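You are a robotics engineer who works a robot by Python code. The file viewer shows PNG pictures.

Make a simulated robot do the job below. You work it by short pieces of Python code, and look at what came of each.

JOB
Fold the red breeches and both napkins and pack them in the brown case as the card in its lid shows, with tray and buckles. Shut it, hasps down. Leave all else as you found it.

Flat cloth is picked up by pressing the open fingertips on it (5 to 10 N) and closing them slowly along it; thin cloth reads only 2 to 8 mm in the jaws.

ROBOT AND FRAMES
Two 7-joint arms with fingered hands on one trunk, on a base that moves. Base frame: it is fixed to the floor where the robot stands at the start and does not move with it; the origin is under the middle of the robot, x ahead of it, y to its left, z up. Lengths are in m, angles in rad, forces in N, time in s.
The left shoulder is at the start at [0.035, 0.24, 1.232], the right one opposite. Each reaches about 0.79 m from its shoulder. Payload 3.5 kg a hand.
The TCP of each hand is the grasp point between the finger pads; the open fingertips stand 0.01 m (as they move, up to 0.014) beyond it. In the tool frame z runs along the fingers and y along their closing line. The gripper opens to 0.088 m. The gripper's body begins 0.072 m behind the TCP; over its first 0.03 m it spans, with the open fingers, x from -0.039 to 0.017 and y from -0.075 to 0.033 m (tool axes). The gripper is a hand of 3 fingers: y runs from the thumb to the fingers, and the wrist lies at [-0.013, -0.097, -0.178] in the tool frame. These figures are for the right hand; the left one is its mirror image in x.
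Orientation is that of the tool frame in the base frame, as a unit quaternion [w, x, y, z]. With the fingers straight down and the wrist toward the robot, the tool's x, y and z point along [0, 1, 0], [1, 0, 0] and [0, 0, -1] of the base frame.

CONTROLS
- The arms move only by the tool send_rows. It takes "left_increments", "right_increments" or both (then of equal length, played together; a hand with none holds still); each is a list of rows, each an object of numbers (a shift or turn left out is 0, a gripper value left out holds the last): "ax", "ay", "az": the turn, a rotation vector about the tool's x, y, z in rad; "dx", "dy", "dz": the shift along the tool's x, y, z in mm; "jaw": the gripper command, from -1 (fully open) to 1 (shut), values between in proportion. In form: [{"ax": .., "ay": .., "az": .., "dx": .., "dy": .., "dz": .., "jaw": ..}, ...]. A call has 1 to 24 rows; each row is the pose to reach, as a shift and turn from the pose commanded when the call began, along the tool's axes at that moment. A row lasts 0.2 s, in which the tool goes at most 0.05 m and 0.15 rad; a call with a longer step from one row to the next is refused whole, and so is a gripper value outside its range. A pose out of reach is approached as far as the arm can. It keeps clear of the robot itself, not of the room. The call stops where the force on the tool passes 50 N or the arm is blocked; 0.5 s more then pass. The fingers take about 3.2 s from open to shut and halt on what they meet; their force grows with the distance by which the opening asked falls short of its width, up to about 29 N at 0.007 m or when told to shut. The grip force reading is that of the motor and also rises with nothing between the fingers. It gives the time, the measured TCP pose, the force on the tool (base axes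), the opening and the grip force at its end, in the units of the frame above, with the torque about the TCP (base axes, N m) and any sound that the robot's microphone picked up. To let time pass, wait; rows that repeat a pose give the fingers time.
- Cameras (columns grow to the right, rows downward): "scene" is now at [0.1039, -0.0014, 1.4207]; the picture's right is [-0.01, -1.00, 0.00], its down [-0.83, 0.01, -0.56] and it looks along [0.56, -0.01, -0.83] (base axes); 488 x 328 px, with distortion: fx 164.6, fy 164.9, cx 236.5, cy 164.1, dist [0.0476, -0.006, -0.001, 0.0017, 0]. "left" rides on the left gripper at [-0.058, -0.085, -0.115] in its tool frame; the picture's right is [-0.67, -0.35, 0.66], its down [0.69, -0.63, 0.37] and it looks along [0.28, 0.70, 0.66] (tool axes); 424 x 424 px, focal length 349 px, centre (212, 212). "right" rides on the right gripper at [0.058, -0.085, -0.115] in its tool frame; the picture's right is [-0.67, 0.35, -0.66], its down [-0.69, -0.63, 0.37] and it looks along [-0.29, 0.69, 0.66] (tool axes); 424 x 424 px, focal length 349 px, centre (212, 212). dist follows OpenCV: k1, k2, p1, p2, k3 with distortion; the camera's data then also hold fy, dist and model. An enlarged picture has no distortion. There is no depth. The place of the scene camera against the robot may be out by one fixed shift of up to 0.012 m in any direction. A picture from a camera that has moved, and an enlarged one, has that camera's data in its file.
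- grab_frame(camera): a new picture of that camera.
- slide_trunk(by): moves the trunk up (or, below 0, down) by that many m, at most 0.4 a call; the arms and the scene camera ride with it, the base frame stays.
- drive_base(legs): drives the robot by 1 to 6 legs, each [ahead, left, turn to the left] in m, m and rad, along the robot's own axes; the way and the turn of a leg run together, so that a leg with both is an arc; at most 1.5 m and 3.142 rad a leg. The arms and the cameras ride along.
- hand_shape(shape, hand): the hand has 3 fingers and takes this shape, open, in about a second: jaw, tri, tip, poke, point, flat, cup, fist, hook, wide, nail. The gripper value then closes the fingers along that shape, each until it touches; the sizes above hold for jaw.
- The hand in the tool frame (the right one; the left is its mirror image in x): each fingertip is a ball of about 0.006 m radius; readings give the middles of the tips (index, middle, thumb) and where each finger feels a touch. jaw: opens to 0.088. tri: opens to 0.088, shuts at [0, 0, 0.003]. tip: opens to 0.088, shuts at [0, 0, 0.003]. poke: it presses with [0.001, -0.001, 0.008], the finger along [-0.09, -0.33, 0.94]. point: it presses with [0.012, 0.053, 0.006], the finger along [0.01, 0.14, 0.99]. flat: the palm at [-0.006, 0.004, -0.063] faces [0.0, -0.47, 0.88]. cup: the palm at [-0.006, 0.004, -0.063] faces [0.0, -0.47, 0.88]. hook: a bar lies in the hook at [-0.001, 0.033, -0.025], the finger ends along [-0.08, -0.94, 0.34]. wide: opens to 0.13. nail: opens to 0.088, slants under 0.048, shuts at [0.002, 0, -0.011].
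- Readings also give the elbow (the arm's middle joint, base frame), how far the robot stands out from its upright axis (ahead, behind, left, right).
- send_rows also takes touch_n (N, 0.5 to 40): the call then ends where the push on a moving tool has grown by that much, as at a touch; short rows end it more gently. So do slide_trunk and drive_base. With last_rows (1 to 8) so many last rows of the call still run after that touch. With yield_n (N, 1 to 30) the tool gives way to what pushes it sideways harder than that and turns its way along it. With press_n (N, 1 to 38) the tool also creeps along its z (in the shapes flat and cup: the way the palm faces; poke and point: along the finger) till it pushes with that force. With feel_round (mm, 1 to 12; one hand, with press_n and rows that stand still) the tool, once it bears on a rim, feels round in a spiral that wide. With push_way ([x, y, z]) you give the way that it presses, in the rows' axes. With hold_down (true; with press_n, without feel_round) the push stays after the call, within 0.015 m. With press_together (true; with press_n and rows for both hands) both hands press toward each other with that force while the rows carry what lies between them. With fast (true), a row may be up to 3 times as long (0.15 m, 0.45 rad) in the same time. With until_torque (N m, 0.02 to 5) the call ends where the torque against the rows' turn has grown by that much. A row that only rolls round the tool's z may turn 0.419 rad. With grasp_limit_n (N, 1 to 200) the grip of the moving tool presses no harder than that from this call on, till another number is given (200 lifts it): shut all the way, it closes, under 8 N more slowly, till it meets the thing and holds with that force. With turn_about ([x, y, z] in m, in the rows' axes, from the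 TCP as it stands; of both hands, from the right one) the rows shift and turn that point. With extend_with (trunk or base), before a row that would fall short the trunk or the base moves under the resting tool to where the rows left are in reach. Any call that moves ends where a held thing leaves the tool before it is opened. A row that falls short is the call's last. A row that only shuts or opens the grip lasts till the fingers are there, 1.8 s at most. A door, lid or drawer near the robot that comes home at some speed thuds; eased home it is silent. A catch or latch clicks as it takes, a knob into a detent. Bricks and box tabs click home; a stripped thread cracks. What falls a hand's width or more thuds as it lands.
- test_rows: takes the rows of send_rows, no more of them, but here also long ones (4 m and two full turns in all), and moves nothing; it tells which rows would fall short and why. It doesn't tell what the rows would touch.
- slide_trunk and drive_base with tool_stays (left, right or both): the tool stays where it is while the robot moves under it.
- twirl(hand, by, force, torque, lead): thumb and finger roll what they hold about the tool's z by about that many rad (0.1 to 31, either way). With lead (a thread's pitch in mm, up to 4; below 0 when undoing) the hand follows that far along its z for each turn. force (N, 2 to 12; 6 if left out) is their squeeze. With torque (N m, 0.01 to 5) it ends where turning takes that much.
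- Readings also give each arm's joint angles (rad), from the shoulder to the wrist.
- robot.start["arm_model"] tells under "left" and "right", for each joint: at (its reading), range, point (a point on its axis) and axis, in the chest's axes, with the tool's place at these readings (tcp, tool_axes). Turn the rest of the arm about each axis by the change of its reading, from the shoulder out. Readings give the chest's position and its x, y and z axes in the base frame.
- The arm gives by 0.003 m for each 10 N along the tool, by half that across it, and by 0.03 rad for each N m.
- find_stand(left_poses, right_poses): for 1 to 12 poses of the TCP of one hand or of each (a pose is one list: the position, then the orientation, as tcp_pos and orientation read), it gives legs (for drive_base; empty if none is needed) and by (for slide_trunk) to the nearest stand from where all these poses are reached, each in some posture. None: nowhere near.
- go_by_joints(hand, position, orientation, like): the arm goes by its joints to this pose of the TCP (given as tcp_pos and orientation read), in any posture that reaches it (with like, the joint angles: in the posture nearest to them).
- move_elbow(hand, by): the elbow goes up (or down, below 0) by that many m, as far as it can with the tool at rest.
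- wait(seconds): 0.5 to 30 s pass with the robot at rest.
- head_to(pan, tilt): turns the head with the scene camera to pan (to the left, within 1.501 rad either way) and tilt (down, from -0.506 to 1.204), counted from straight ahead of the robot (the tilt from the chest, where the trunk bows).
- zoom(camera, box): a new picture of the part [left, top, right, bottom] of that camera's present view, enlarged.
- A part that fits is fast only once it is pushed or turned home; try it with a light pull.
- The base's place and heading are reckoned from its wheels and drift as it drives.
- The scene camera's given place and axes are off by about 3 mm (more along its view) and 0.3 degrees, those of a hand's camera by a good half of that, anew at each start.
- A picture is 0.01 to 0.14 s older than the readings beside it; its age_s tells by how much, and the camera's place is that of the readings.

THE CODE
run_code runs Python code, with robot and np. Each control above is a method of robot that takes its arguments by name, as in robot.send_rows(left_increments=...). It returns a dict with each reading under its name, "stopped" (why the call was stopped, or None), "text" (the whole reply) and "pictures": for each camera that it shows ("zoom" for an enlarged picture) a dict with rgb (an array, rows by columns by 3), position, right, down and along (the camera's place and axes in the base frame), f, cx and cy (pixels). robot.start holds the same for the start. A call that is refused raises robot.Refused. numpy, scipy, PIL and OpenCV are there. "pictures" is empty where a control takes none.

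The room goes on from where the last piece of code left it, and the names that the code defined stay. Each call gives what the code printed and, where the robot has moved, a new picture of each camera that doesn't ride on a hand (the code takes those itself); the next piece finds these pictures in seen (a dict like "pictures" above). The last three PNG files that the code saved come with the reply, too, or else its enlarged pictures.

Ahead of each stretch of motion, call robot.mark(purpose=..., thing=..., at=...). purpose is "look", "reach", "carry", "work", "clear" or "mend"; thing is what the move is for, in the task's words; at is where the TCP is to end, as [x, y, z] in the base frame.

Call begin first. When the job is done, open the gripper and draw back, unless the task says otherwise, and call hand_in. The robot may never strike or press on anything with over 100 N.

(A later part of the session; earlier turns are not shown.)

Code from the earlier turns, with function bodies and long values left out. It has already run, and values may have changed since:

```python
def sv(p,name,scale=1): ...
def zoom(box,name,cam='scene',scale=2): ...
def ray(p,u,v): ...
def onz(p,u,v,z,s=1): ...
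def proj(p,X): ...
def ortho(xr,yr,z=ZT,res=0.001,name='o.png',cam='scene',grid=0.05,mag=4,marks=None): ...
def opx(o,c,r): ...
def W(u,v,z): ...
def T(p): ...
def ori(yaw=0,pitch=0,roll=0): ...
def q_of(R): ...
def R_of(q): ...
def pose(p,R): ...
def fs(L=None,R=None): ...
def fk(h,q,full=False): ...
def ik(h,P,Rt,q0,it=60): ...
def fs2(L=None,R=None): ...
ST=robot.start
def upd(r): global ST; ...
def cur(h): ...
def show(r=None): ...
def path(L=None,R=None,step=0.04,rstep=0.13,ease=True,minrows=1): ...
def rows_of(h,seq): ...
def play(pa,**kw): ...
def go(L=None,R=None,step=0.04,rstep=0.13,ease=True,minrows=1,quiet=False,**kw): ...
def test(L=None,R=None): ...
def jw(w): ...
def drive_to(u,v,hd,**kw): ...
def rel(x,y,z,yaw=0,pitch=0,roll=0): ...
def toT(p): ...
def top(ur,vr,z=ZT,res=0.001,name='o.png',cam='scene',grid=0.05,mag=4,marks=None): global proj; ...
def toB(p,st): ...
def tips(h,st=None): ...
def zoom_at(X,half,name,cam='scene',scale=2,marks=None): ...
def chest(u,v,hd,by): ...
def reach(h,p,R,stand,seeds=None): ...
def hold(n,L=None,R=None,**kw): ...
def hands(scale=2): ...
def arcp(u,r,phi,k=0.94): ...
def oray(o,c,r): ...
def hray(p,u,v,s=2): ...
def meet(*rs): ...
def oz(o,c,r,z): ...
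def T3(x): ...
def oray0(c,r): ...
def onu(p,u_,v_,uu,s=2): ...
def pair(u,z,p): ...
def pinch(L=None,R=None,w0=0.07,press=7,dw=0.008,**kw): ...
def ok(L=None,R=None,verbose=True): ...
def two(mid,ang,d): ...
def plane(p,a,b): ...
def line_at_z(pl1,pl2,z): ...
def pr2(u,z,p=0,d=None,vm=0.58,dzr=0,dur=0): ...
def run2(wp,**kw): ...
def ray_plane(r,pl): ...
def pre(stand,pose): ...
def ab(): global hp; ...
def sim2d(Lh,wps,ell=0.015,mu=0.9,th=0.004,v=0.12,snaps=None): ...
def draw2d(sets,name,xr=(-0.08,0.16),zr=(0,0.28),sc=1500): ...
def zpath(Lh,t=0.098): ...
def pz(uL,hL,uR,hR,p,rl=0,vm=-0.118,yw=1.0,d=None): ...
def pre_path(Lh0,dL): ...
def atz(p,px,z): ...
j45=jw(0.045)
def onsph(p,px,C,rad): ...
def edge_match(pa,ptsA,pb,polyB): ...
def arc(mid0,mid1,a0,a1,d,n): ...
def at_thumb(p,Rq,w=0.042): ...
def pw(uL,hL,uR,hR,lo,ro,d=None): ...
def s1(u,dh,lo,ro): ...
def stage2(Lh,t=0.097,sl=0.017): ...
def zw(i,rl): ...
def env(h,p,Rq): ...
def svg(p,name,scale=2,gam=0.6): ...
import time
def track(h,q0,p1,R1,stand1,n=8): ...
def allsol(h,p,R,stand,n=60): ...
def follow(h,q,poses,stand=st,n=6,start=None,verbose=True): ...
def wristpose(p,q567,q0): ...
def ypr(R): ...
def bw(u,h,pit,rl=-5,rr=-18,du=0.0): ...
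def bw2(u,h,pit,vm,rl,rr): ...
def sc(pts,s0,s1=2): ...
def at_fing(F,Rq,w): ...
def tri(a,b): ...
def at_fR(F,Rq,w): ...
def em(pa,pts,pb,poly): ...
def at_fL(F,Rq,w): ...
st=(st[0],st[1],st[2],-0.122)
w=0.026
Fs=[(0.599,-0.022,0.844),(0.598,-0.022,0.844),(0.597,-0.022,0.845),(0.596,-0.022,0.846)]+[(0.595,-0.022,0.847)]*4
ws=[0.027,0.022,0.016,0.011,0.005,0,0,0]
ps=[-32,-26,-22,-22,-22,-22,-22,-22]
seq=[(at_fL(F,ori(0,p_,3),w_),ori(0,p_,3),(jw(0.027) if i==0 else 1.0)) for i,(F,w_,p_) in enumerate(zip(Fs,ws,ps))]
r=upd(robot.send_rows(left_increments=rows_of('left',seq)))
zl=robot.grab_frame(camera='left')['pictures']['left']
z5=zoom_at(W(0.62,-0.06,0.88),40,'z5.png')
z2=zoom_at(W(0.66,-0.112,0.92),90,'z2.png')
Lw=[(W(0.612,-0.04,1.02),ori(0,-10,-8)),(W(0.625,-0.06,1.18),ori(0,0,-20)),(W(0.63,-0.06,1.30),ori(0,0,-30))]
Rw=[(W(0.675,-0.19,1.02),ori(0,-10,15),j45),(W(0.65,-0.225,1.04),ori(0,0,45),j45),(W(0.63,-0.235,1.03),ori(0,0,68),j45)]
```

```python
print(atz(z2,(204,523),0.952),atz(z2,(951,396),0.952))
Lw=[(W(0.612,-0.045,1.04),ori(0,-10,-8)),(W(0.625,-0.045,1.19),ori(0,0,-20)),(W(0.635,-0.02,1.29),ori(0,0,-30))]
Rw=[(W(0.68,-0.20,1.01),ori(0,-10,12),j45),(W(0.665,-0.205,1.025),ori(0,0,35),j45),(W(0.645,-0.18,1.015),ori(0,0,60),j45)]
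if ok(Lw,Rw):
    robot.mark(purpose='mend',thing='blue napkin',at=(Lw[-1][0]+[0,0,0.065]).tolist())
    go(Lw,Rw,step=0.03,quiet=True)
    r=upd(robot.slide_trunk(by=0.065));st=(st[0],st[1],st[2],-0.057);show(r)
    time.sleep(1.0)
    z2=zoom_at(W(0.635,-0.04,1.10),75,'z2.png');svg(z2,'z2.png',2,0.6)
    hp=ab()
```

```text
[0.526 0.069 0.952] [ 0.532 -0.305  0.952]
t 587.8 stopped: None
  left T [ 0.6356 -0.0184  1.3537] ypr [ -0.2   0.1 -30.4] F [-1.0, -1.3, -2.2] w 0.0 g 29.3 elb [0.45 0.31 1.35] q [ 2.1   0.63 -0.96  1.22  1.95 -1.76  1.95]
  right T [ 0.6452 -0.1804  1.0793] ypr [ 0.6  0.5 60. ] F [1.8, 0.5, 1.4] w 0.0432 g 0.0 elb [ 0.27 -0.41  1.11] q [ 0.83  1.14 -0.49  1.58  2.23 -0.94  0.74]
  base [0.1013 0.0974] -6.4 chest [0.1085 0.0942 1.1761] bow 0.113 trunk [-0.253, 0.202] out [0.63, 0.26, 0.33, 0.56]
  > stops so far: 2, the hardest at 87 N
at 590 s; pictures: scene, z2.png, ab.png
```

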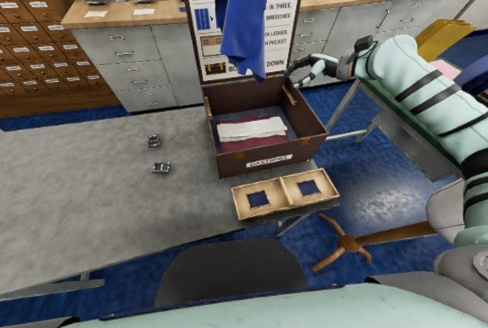

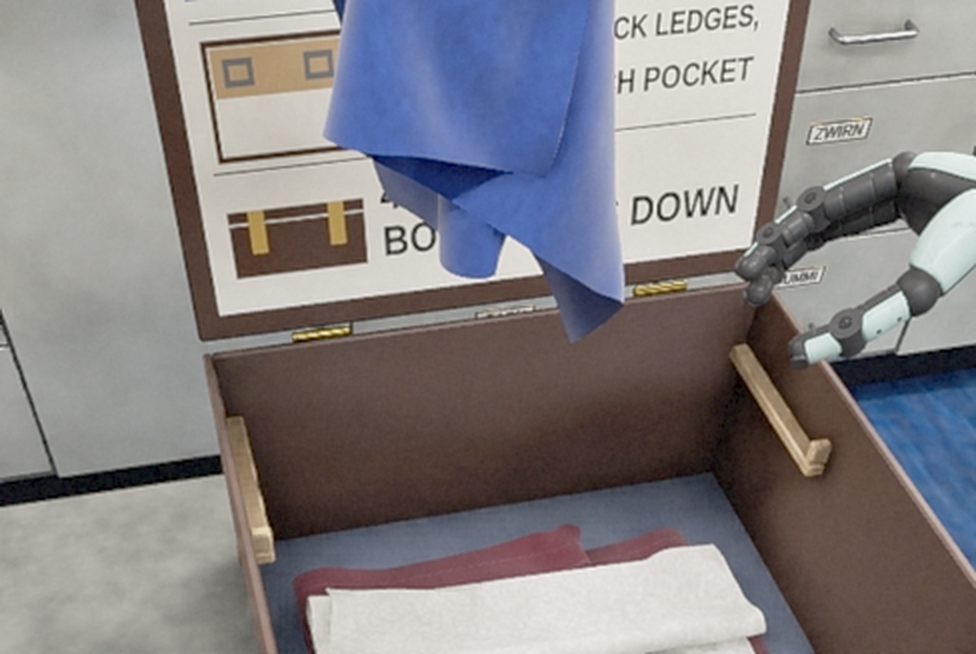

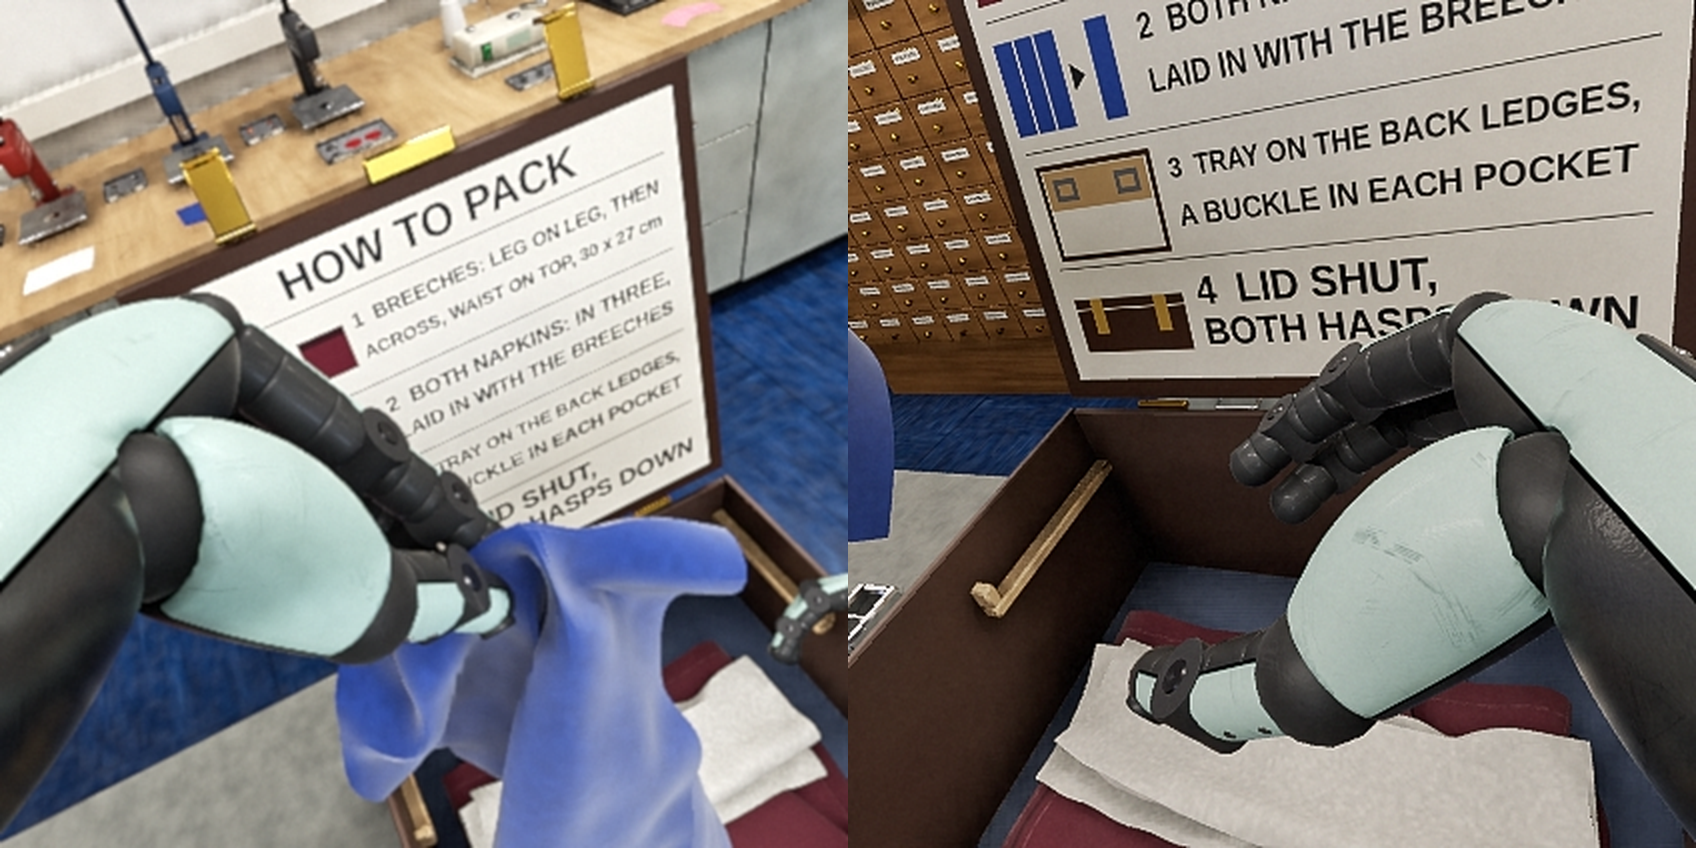

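```python
z3=zoom_at(W(0.635,-0.04,1.14),36,'z3.png');svg(z3,'z3.png',2,0.6)
zr=robot.zoom(camera='right',box=[0,150,140,290])['pictures']['zoom'];svg(zr,'zr.png',2,0.6)
print(T(np.array(zr['position'])),T(np.array(z3['position'])))
for px in[(572,343),(624,302),(545,178),(325,135),(465,275)]:
    o_,d_=hray(z2,*px);print(px,[(o_+d_*(u-o_[0])/d_[0]).round(3).tolist() for u in(0.58,0.61,0.64,0.67)])
```

```text
[ 0.5599 -0.2511  1.1869] [0.2309 0.0717 1.359 ]
(572, 343) [[0.58, -0.056, 1.123], [0.61, -0.067, 1.103], [0.64, -0.078, 1.082], [0.67, -0.089, 1.062]]
(624, 302) [[0.58, -0.074, 1.136], [0.61, -0.086, 1.117], [0.64, -0.099, 1.098], [0.67, -0.111, 1.079]]
(545, 178) [[0.58, -0.04, 1.181], [0.61, -0.05, 1.166], [0.64, -0.06, 1.151], [0.67, -0.069, 1.135]]
(325, 135) [[0.58, 0.029, 1.199], [0.61, 0.025, 1.186], [0.64, 0.021, 1.172], [0.67, 0.018, 1.158]]
(465, 275) [[0.58, -0.015, 1.153], [0.61, -0.023, 1.135], [0.64, -0.03, 1.117], [0.67, -0.038, 1.099]]
at 590 s; pictures: z3.png, zr.png
```

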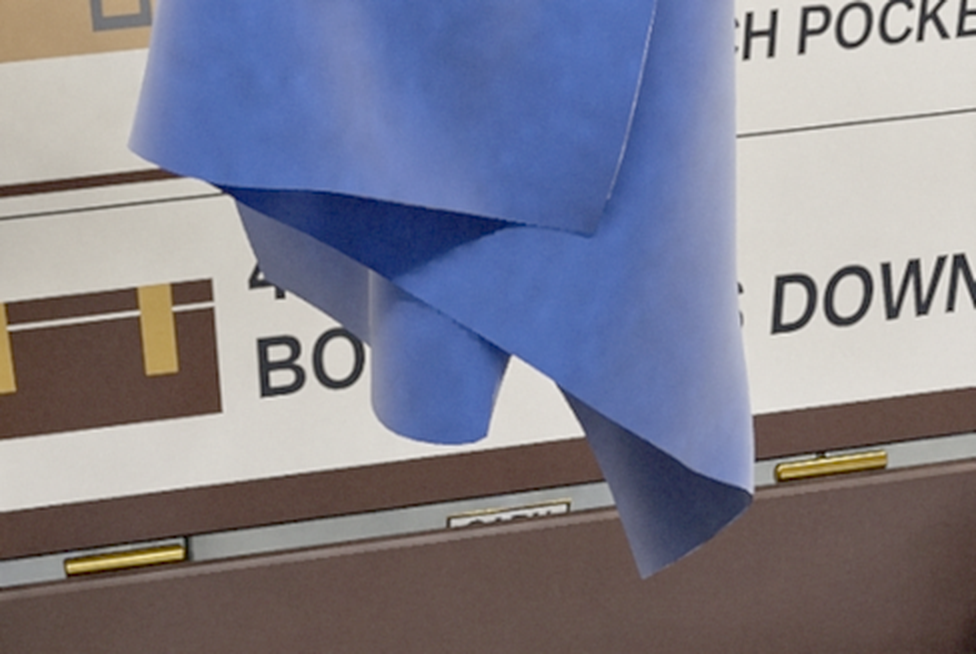

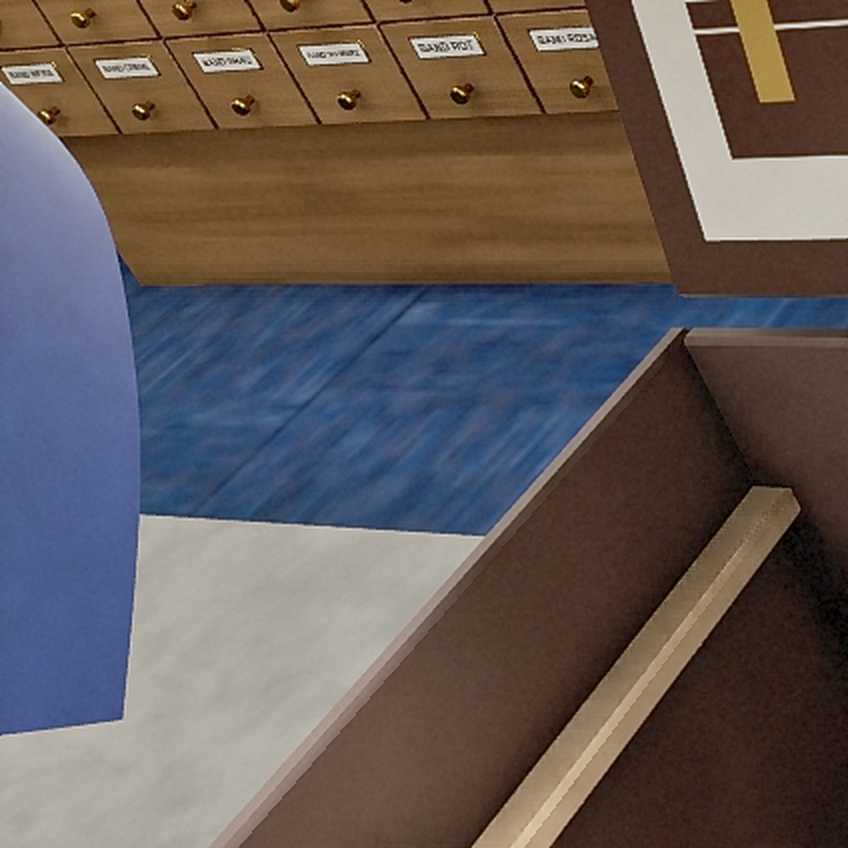

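```python
print('corner',meet(hray(zr,122,719),hray(z3,642,578)))
print('bottom edge');edge_match(zr,[(60,727),(2,735)],z3,[(642,578),(700,545),(752,500),(745,488),(700,475),(620,420),(560,385)])
print('side edge');edge_match(zr,[(130,620),(140,480),(130,320)],z3,[(642,578),(610,490),(575,410),(556,383),(520,320)])
print(T(ST['left_tcp_pos']))
```

```text
corner (array([ 0.637 , -0.0767,  1.0826]), [0.0019, 0.0019])
bottom edge
(60, 727) (array([ 0.6331, -0.0752,  1.0853]), [0.0018, 0.0018])
(2, 735) (array([ 0.6296, -0.0739,  1.0878]), [0.0017, 0.0017])
side edge
(130, 620) (array([ 0.6426, -0.0754,  1.0866]), [0.0, 0.0])
(140, 480) (array([ 0.6526, -0.0724,  1.0945]), [0.0, 0.0])
(130, 320) (array([ 0.6635, -0.0675,  1.1045]), [0.0001, 0.0001])
[ 0.6356 -0.0184  1.3537]
at 590 s; pictures: none, as the robot has not moved
```

```python
Rw=[(W(0.598,-0.145,1.175),ori(0,0,80),jw(0.034))]
print(reach('right',*Rw[0][:2],st,[np.array(ST['right_joint angles'])]))
if ok(R=Rw):
    robot.mark(purpose='mend',thing='corner of the blue napkin',at=Rw[-1][0].tolist())
    go(R=Rw,step=0.03)
    z3=zoom_at(W(0.615,-0.07,1.16),40,'z3.png');svg(z3,'z3.png',2,0.6)
    zr=robot.grab_frame(camera='right')['pictures']['right'];svg(zr,'zr.png',2,0.55)
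    print([((proj(z3,x)+.5)*2).round(0) for x in tips('right')])
```

```text
(0.7, np.float64(0.417), 0.47, 0.23, array([ 0.24, -0.42,  1.11]), array([ 0.74,  1.21, -0.33,  1.8 ,  2.39, -0.75,  0.89]))
t 591.3 stopped: None
  left T [ 0.6355 -0.0191  1.3547] ypr [ -0.2   0.1 -30.4] F [-1.6, -0.2, -2.1] w 0.0 g 29.5 elb [0.45 0.31 1.35] q [ 2.1   0.63 -0.96  1.21  1.95 -1.76  1.95]
  right T [ 0.5984 -0.1452  1.1764] ypr [-1.5 -1.3 80.1] F [3.8, 0.0, 2.0] w 0.0326 g 0.1 elb [ 0.24 -0.42  1.11] q [ 0.73  1.22 -0.33  1.83  2.36 -0.73  0.92]
  base [0.1014 0.0973] -6.4 chest [0.1087 0.0939 1.176 ] bow 0.113 trunk [-0.253, 0.202] out [0.58, 0.26, 0.33, 0.58]
  > right joints allow a turn about the tool's z of: [1.571, -1.571]
  > stops so far: 2, the hardest at 87 N
[array([[860., 154.]]), array([[859., 227.]]), array([[966., 301.]])]
at 592 s; pictures: scene, z3.png, zr.png
```

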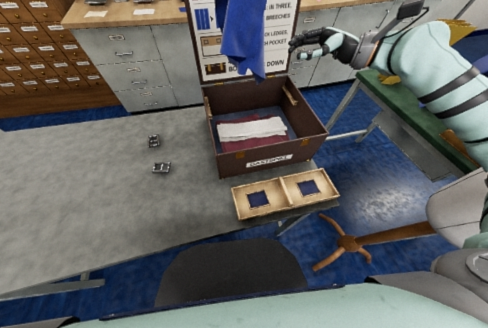

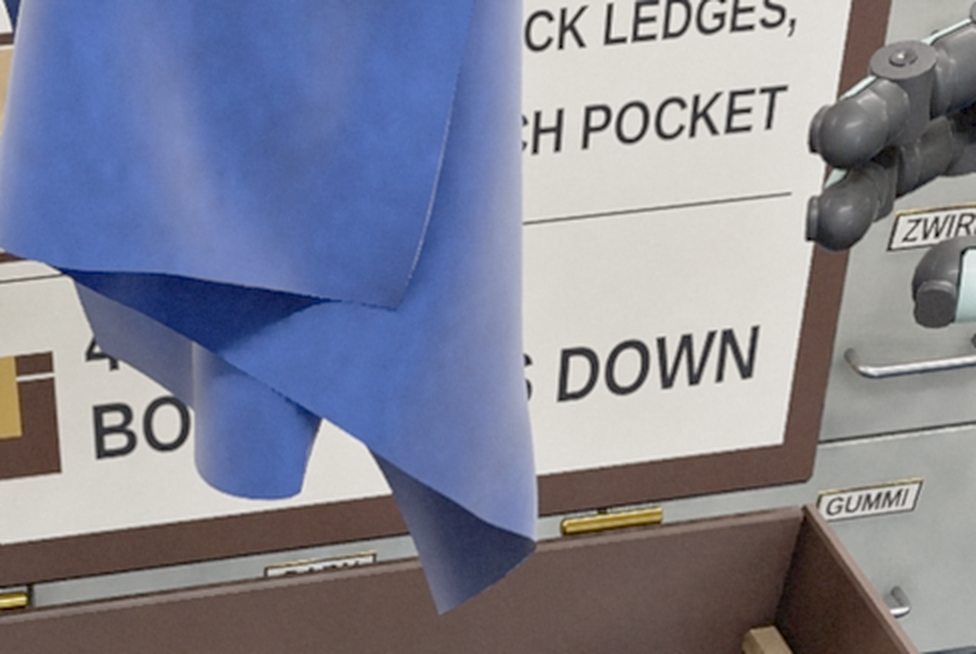

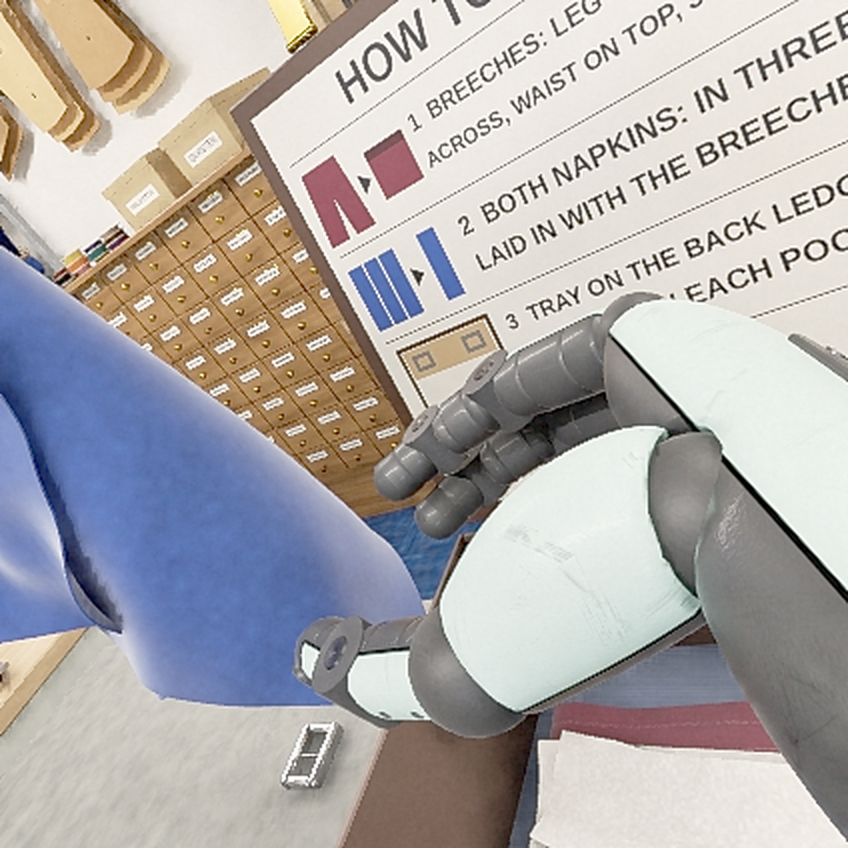

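```python
tp_=tips('right');obs=np.array([[848,135],[845,215],[950,282]])
pr_=np.array([((proj(z3,x)+.5)*2-.5)[0] for x in tp_]);dep=(tp_-z3['position'])@z3['along']
off=(obs-pr_)/2/z3['f']*dep[:,None];print(off.round(4))
SH=-off.mean(0)   # camera shift in its own right/down axes
def fx(p):
    q=dict(p);q['position']=np.array(p['position'])+SH[0]*np.array(p['right'])+SH[1]*np.array(p['down']);return q
print(SH,[((proj(fx(z3),x)+.5)*2).round(0) for x in tp_])
zr=robot.zoom(camera='right',box=[0,180,170,350])['pictures']['zoom'];svg(zr,'zr.png',2,0.55)
```

```text
[[-0.0022 -0.0034]
 [-0.0025 -0.0022]
 [-0.0027 -0.0033]]
[0.00246198 0.00296241] [array([[847., 138.]]), array([[846., 211.]]), array([[952., 284.]])]
at 595 s; pictures: zr.png
```

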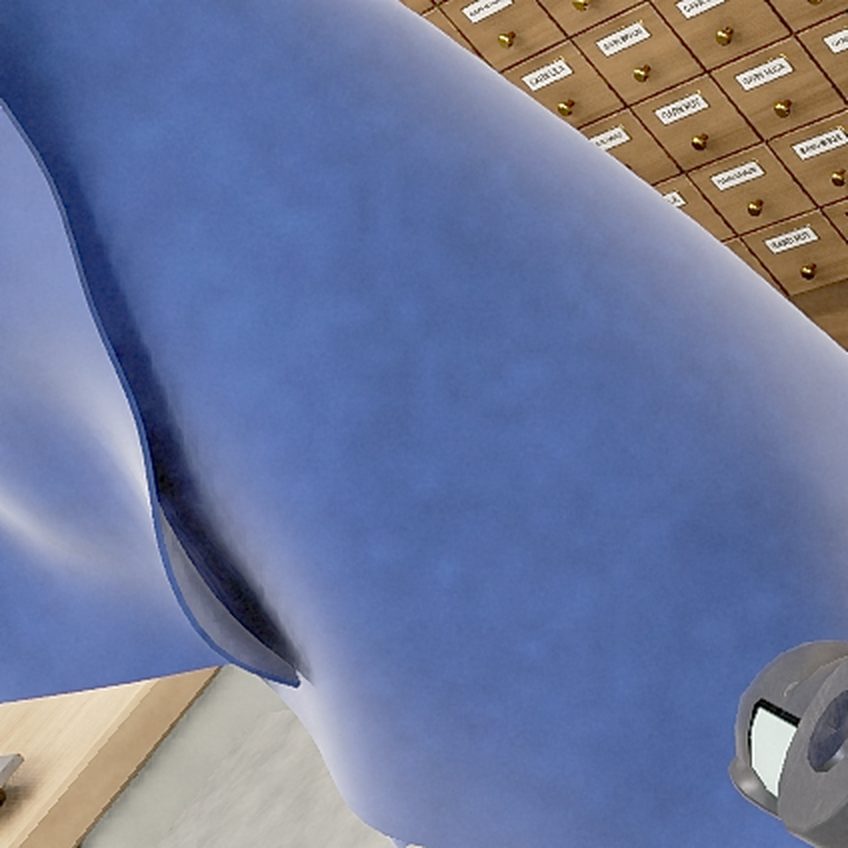

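```python
zf=robot.grab_frame(camera='right')['pictures']['right'];Z3=fx(z3)
print('front lower edge');edge_match(zf,[(160,697),(200,702),(260,706),(325,706)],Z3,[(320,420),(365,445),(420,480),(490,520),(520,533),(535,545),(500,578),(441,615)])
o_,d_=hray(Z3,441,615);print([(o_+d_*(u-o_[0])/d_[0]).round(3).tolist() for u in(0.63,0.635,0.64)])
o_,d_=hray(Z3,536,545);print([(o_+d_*(u-o_[0])/d_[0]).round(3).tolist() for u in(0.60,0.61,0.62)])
for px in[(405,530),(372,452)]:
    o_,d_=hray(Z3,*px);print(px,[(o_+d_*(u-o_[0])/d_[0]).round(3).tolist() for u in(0.63,0.64,0.65,0.66)])
for px in[(422,612),(405,570),(370,525)]:
    o_,d_=hray(zf,*px);print(px,[(o_+d_*t).round(3).tolist() for t in(0.22,0.24,0.26)])
for yw,rl in[(-30,120),(-30,105),(-15,110),(-45,100),(-30,90)]:
    Rq=ori(yw,0,rl);pc=W(0.634,-0.08,1.105)
    print(yw,rl,ok(R=[(pc-Rq.apply([0,0,0.06]),Rq),(pc,Rq)]),reach('right',pc,Rq,st,[np.array(ST['right_joint angles'])]),env('right',pc-Rq.apply([0,0,0.06]),Rq)['wrist'])
```

```text
front lower edge
(160, 697) (array([ 0.5804, -0.0425,  1.154 ]), [0.0, 0.0])
(200, 702) (array([ 0.5833, -0.0519,  1.1466]), [0.0, 0.0])
(260, 706) (array([ 0.5888, -0.0652,  1.136 ]), [0.0001, 0.0001])
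(325, 706) (array([ 0.5956, -0.0796,  1.125 ]), [0.0, 0.0])
[[0.63, -0.076, 1.088], [0.635, -0.078, 1.084], [0.64, -0.08, 1.081]]
[[0.6, -0.084, 1.121], [0.61, -0.088, 1.114], [0.62, -0.092, 1.108]]
(405, 530) [[0.63, -0.066, 1.108], [0.64, -0.069, 1.102], [0.65, -0.073, 1.096], [0.66, -0.076, 1.09]]
(372, 452) [[0.63, -0.057, 1.126], [0.64, -0.06, 1.12], [0.65, -0.063, 1.114], [0.66, -0.066, 1.109]]
(422, 612) [[0.625, -0.106, 1.128], [0.635, -0.093, 1.116], [0.645, -0.081, 1.105]]
(405, 570) [[0.633, -0.104, 1.139], [0.644, -0.09, 1.128], [0.655, -0.077, 1.118]]
(370, 525) [[0.639, -0.097, 1.154], [0.65, -0.084, 1.145], [0.662, -0.07, 1.136]]
-30 120 True (0.7, np.float64(0.39), 0.61, 0.179, array([ 0.25, -0.33,  0.97]), array([ 0.55,  0.74, -0.61,  1.91,  1.73,  0.52,  0.65])) ([0.45, -0.204, 0.975], 0.05)
-30 105 True (0.7, np.float64(0.365), 0.48, 0.216, array([ 0.28, -0.39,  1.08]), array([ 0.86,  1.1 , -0.99,  2.03,  2.09,  0.74,  0.42])) ([0.437, -0.228, 1.031], 0.05)
-15 110 True (0.7, np.float64(0.405), 0.68, 0.17, array([ 0.24, -0.32,  0.96]), array([ 0.5 ,  0.66, -0.33,  1.84,  2.  , -0.18,  0.71])) ([0.484, -0.267, 1.011], 0.05)
-45 100 True (np.float64(0.66), np.float64(0.338), 0.36, 0.211, array([ 0.32, -0.38,  1.15]), array([ 1.24,  1.13, -1.44,  2.16,  2.18,  1.37,  0.1 ])) ([0.401, -0.176, 1.051], 0.05)
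-30 90 True (np.float64(0.7), np.float64(0.348), 0.4, 0.221, array([ 0.29, -0.4 ,  1.18]), array([ 1.25,  1.28, -1.36,  2.12,  2.41,  0.78,  0.26])) ([0.431, -0.238, 1.092], 0.05)
at 598 s; pictures: scene
```

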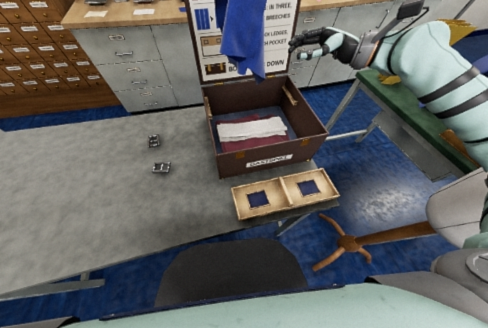

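```python
RqR=ori(-40,0,103);pc=W(0.637,-0.082,1.110);w=0.030
Rw=[(pc-RqR.apply([0,0,0.062])+[0,0,0.004],ori(-30,0,97),jw(w)),(pc-RqR.apply([0,0,0.028])+[0,0,-0.004],RqR,jw(w)),(pc,RqR,jw(w))]
if ok(R=Rw):
    robot.mark(purpose='mend',thing='corner of the blue napkin',at=pc.tolist())
    go(R=Rw,step=0.014,rstep=0.10)
    z3=zoom_at(W(0.63,-0.08,1.11),24,'z3.png');svg(z3,'z3.png',2,0.6)
    zr=robot.zoom(camera='right',box=[40,140,324,424])['pictures']['zoom'];svg(zr,'zr.png',2,0.55)
```

```text
t 603.8 stopped: None
  left T [ 0.6351 -0.0188  1.3549] ypr [ -0.2   0.1 -30.4] F [-1.5, -0.3, -2.0] w 0.0 g 29.2 elb [0.45 0.31 1.35] q [ 2.1   0.63 -0.96  1.21  1.95 -1.76  1.95]
  right T [ 0.6368 -0.081   1.1092] ypr [139.  178.9  77. ] F [6.5, 3.3, -0.7] w 0.0301 g 0.1 elb [ 0.29 -0.39  1.09] q [ 0.91  1.07 -1.05  2.12  2.19  1.05  0.09]
  base [0.1014 0.0974] -6.4 chest [0.1084 0.0946 1.1765] bow 0.112 trunk [-0.253, 0.202] out [0.59, 0.26, 0.33, 0.52]
  > right joints allow a turn about the tool's z of: [0.698, -4.712]
  > stops so far: 2, the hardest at 87 N
at 604 s; pictures: scene, z3.png, zr.png
```

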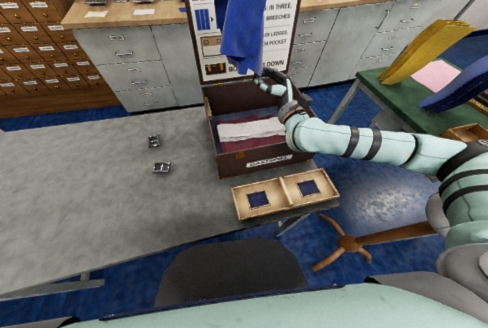

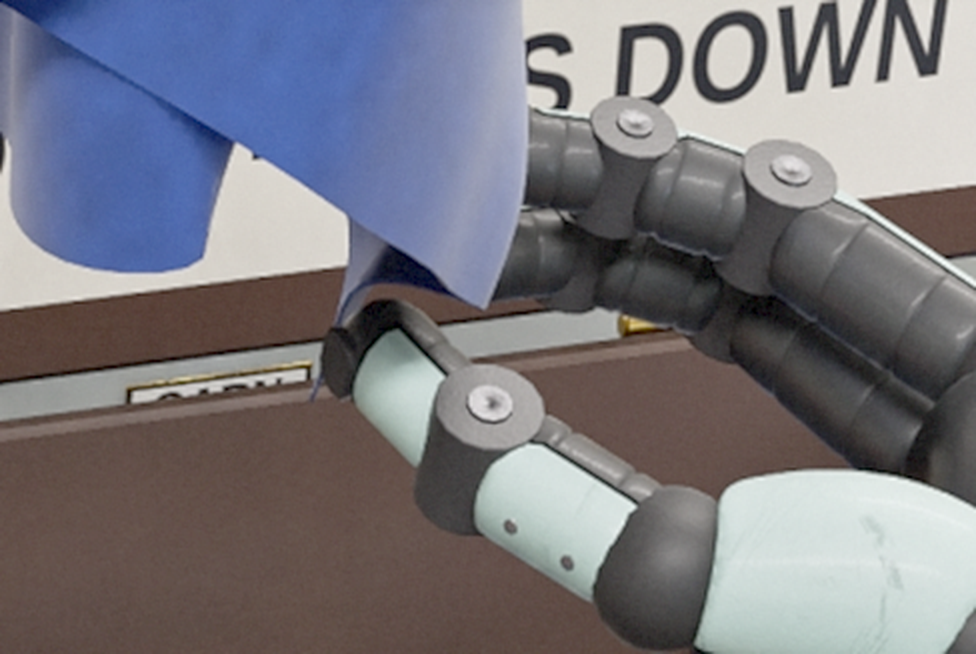

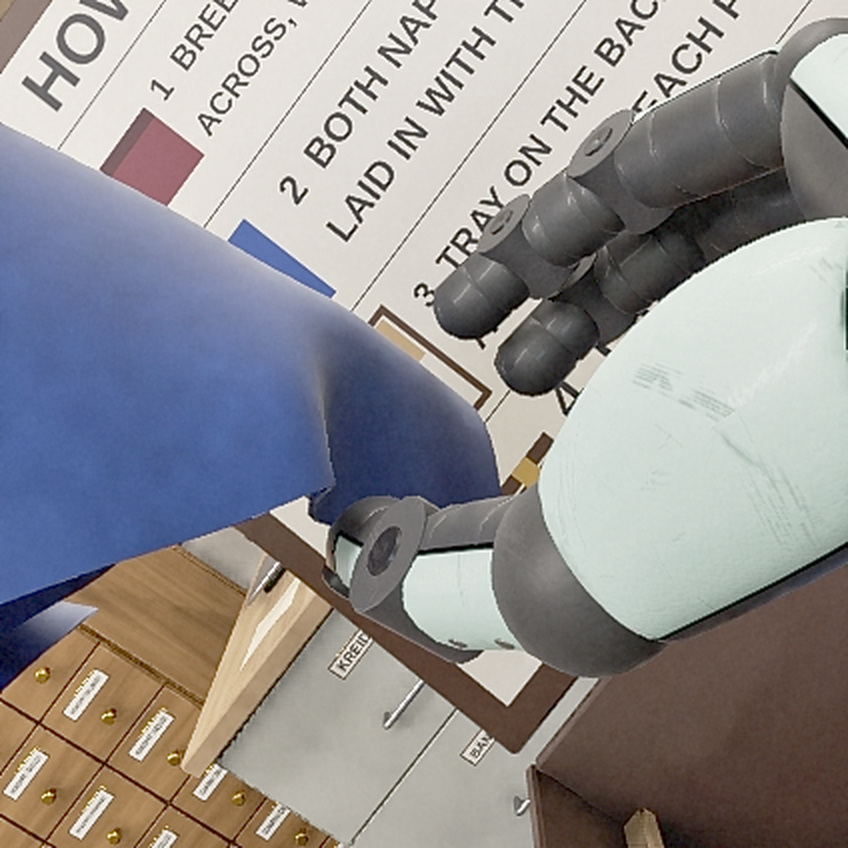

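```python
w=0.040
Rw=[(W(0.630,-0.088,1.092),RqR,jw(w)),(W(0.634,-0.078,1.066),RqR,jw(w))]
print(env('right',Rw[-1][0],RqR))
if ok(R=Rw):
    robot.mark(purpose='mend',thing='corner of the blue napkin',at=Rw[-1][0].tolist())
    go(R=Rw,step=0.012)
    time.sleep(1.0)
    z3=zoom_at(W(0.63,-0.08,1.10),24,'z3.png');svg(z3,'z3.png',2,0.6)
    zr=robot.zoom(camera='right',box=[0,60,300,360])['pictures']['zoom'];svg(zr,'zr.png',2,0.55)
```

```text
{'cam': ([0.488, -0.119, 1.097], 0.022), 'body1': ([0.537, -0.077, 1.012], 0), 'body2': ([0.529, -0.086, 1.066], 0), 'flange': ([0.505, -0.125, 1.025], 0.042), 'wrist': ([0.45, -0.146, 1.013], 0.05), 'thumb': ([0.568, -0.079, 1.056], 0)}
t 605.4 stopped: None
  left T [ 0.6351 -0.0187  1.3549] ypr [ -0.2   0.1 -30.4] F [-1.6, -0.4, -1.8] w 0.0 g 28.6 elb [0.45 0.31 1.35] q [ 2.1   0.63 -0.96  1.21  1.95 -1.76  1.95]
  right T [ 0.6338 -0.0783  1.0668] ypr [ 140.1 -180.    77. ] F [6.6, 1.1, 1.6] w 0.0387 g 0.0 elb [ 0.29 -0.38  1.06] q [ 0.82  1.   -1.07  2.05  2.05  1.03  0.15]
  base [0.1014 0.0973] -6.4 chest [0.1084 0.0946 1.1765] bow 0.112 trunk [-0.253, 0.202] out [0.59, 0.26, 0.33, 0.52]
  > right joints allow a turn about the tool's z of: [2.443, -4.712]
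  > stops so far: 2, the hardest at 87 N
at 607 s; pictures: scene, z3.png, zr.png
```

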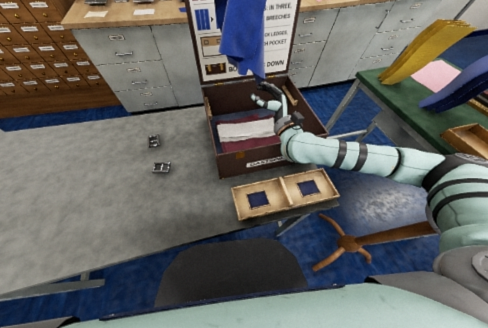

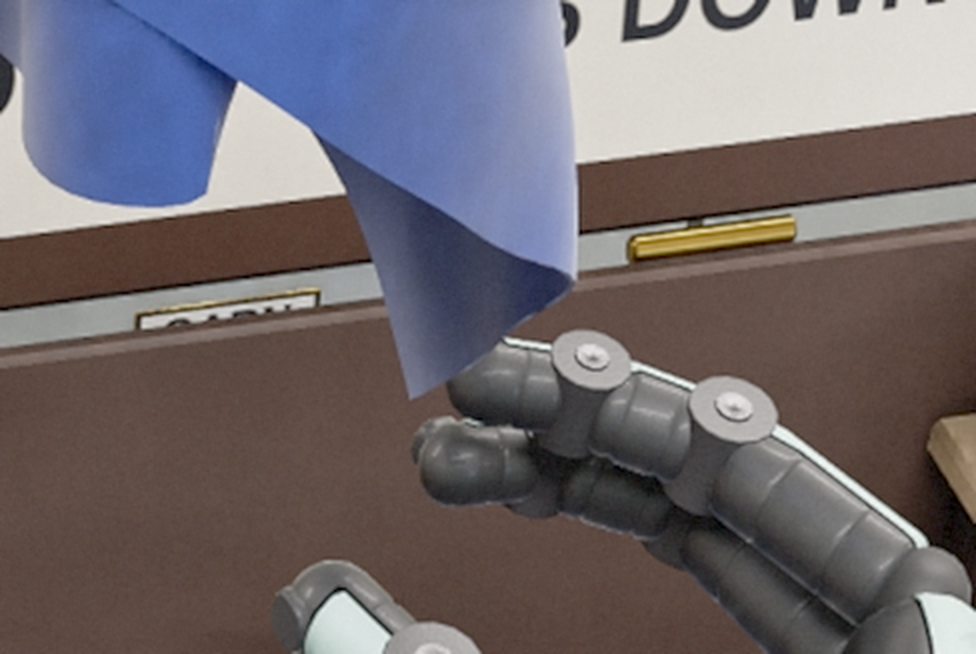

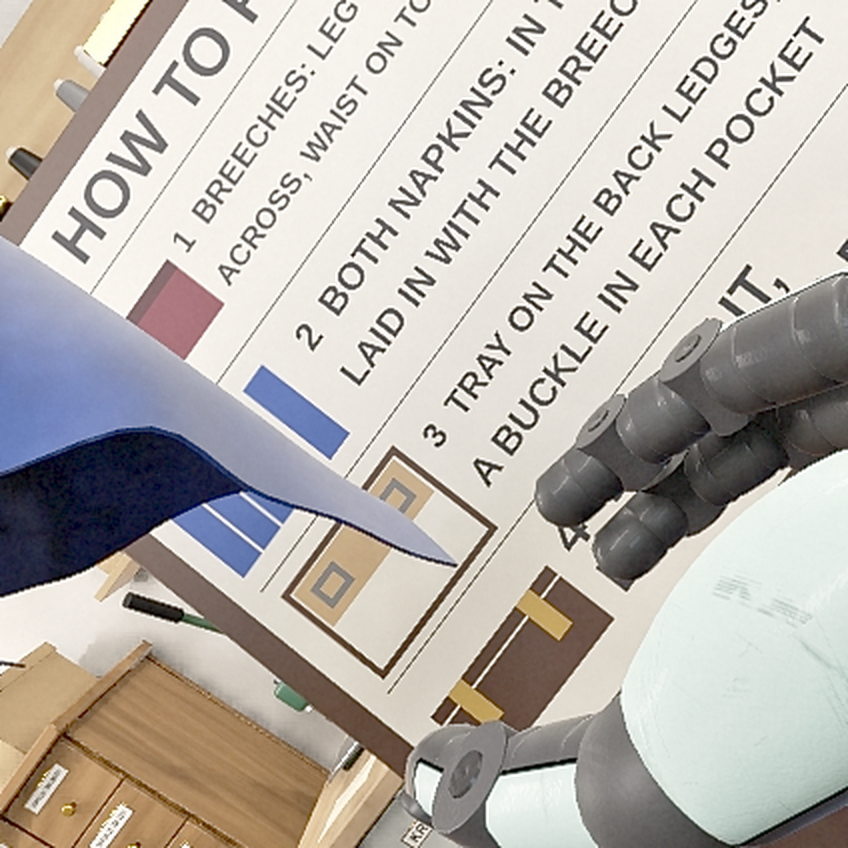

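```python
pr,Rr=cur('right');Z3=fx(z3)
def tool(x,h='right'):
    p_,R_=cur(h);return R_.inv().apply(W(*x)-p_).round(4)
m=meet(hray(zr,456,566),hray(Z3,410,400));print('corner',m,tool(m[0]))
o=edge_match(zr,[(390,548),(330,517),(260,495),(200,457),(150,428),(90,435),(10,470)],Z3,[(410,400),(455,375),(505,335),(550,305),(574,285),(560,270),(500,248),(430,203),(370,165),(312,128)])
for m in o: print(tool(m[0]))
print([((proj(Z3,x)+.5)*2).round(0) for x in tips('right')])
```

```text
corner (array([ 0.635 , -0.0751,  1.0834]), [0.0003, 0.0003]) [ 0.0155 -0.0012  0.0068]
(390, 548) (array([ 0.6236, -0.075 ,  1.0932]), [0.0, 0.0])
(330, 517) (array([ 0.6151, -0.0767,  1.1021]), [0.0, 0.0])
(260, 495) (array([ 0.6068, -0.0768,  1.1101]), [0.0, 0.0])
(200, 457) (array([ 0.6003, -0.0789,  1.1172]), [0.0, 0.0])
(150, 428) (array([ 0.5958, -0.08  ,  1.1224]), [0.0, 0.0])
(90, 435) (array([ 0.5905, -0.0778,  1.1256]), [0.0, 0.0])
(10, 470) (array([ 0.5841, -0.073 ,  1.128 ]), [0.0, 0.0])
[ 0.0266 -0.01    0.002 ]
[ 0.0368 -0.0154 -0.0026]
[ 0.0458 -0.0217 -0.006 ]
[ 0.0541 -0.0254 -0.0101]
[ 0.06   -0.0281 -0.0125]
[ 0.0635 -0.0336 -0.0135]
[ 0.0659 -0.0416 -0.0134]
[array([[483., 376.]]), array([[454., 461.]]), array([[327., 611.]])]
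at 607 s; pictures: none, as the robot has not moved
```

```python
RqR=ori(-60,0,104)
Rw=[(W(0.637,-0.076,1.080),RqR),(W(0.638,-0.076,1.110),RqR)]
if ok(R=Rw):
    robot.mark(purpose='mend',thing='corner of the blue napkin',at=Rw[-1][0].tolist())
    go(R=Rw,step=0.010,rstep=0.09)
    z3=zoom_at(W(0.63,-0.08,1.11),24,'z3.png');svg(z3,'z3.png',2,0.6)
    zr=robot.zoom(camera='right',box=[40,120,324,404])['pictures']['zoom'];svg(zr,'zr.png',2,0.55)
```

```text
t 609.7 stopped: None
  left T [ 0.6352 -0.0184  1.3549] ypr [ -0.2   0.1 -30.4] F [-1.6, -0.4, -1.7] w 0.0 g 29.2 elb [0.45 0.31 1.35] q [ 2.1   0.63 -0.96  1.21  1.95 -1.76  1.95]
  right T [ 0.6387 -0.0761  1.1097] ypr [ 121.6 -178.3   76. ] F [6.6, 2.7, -2.3] w 0.0387 g 0.2 elb [ 0.32 -0.33  1.03] q [ 0.86  0.79 -0.98  2.12  2.    1.6  -0.42]
  base [0.1014 0.0974] -6.4 chest [0.1084 0.0949 1.1768] bow 0.112 trunk [-0.253, 0.202] out [0.58, 0.26, 0.33, 0.47]
  > right joints allow a turn about the tool's z of: [0.873, -6.283]
  > stops so far: 2, the hardest at 87 N
at 611 s; pictures: scene, z3.png, zr.png
```

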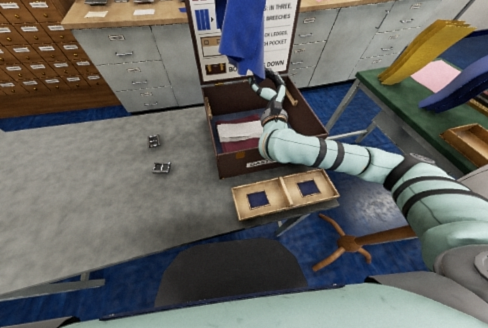

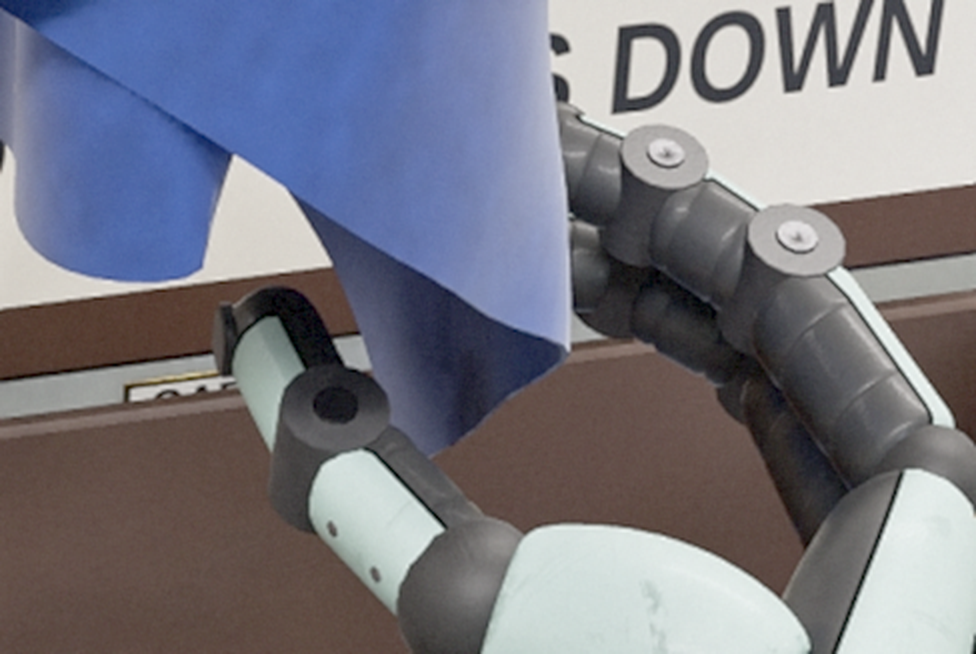

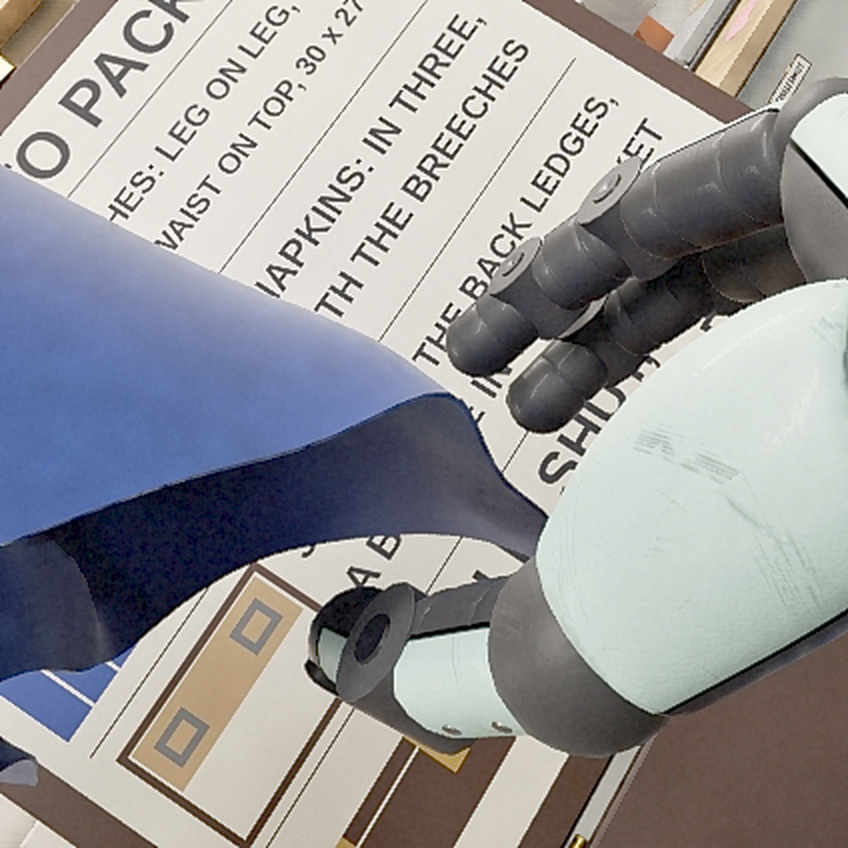

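```python
Z3=fx(z3)
print('side');o=edge_match(zr,[(510,550),(470,538),(420,533),(340,538),(260,560)],Z3,[(425,462),(395,425),(375,365),(345,290),(320,235),(290,190)])
for m in o: print(tool(m[0]))
print('bottom');o=edge_match(zr,[(535,505),(500,465),(470,415)],Z3,[(425,462),(470,432),(510,395),(550,368),(570,352),(560,342),(500,325)])
for m in o: print(tool(m[0]))
```

```text
side
(510, 550) (array([ 0.6333, -0.0701,  1.099 ]), [0.0, 0.0])
(470, 538) (array([ 0.6411, -0.0686,  1.103 ]), [0.0, 0.0])
(420, 533) (array([ 0.6416, -0.0653,  1.1096]), [0.0, 0.0])
(340, 538) (array([ 0.6268, -0.0592,  1.1208]), [0.0, 0.0])
(260, 560) (array([ 0.6012, -0.0542,  1.1296]), [0.0, 0.0])
[-0.01   -0.0078 -0.0042]
[-0.008  -0.0052  0.0041]
[-0.0021 -0.0079  0.0077]
[ 0.0111 -0.0206  0.0009]
[ 0.0243 -0.0378 -0.0161]
bottom
(535, 505) (array([ 0.6101, -0.0754,  1.1054]), [0.0, 0.0])
(500, 465) (array([ 0.6036, -0.0764,  1.113 ]), [0.0, 0.0])
(470, 415) (array([ 0.5974, -0.0785,  1.12  ]), [0.0, 0.0])
[ 0.0016 -0.0148 -0.0247]
[ 0.0105 -0.0173 -0.0288]
[ 0.0188 -0.0186 -0.0334]
at 611 s; pictures: none, as the robot has not moved
```

```python
pr,Rr=cur('right');pc=W(0.636,-0.076,1.112)
robot.mark(purpose='mend',thing='corner of the blue napkin',at=pc.tolist())
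seq=[(pr+(pc-pr)*min(1,(i+1)/3),Rr,1.0) for i in range(10)]
r=upd(robot.send_rows(right_increments=rows_of('right',seq)));show(r);print(r['right_fingertips'])
z3=zoom_at(W(0.63,-0.08,1.11),24,'z3.png');svg(z3,'z3.png',2,0.6)
zr=robot.zoom(camera='right',box=[40,120,324,404])['pictures']['zoom'];svg(zr,'zr.png',2,0.55)
```

```text
t 613.3 stopped: None
  left T [ 0.6352 -0.0184  1.3549] ypr [ -0.2   0.1 -30.4] F [-1.7, -0.3, -1.8] w 0.0 g 29.3 elb [0.45 0.31 1.35] q [ 2.1   0.63 -0.96  1.21  1.95 -1.76  1.95]
  right T [ 0.6355 -0.0762  1.1117] ypr [ 121.6 -178.3   76. ] F [8.2, 2.9, -1.4] w 0.0 g 29.0 elb [ 0.32 -0.34  1.03] q [ 0.86  0.79 -0.97  2.13  2.    1.61 -0.44]
  base [0.1014 0.0974] -6.4 chest [0.1084 0.0949 1.1768] bow 0.112 trunk [-0.253, 0.202] out [0.58, 0.26, 0.33, 0.47]
  > left_mean force: [-1.61, -0.34, -1.74]
  > right_mean force: [8.2, 3.03, -1.54]
  > right joints allow a turn about the tool's z of: [0.873, -6.283]
  > stops so far: 2, the hardest at 87 N
[[0.0057, -0.0019, 0.0024], [-0.0095, -0.0011, 0.0026], [-0.0014, -0.0059, 0.0031]]
at 615 s; pictures: scene, z3.png, zr.png
```

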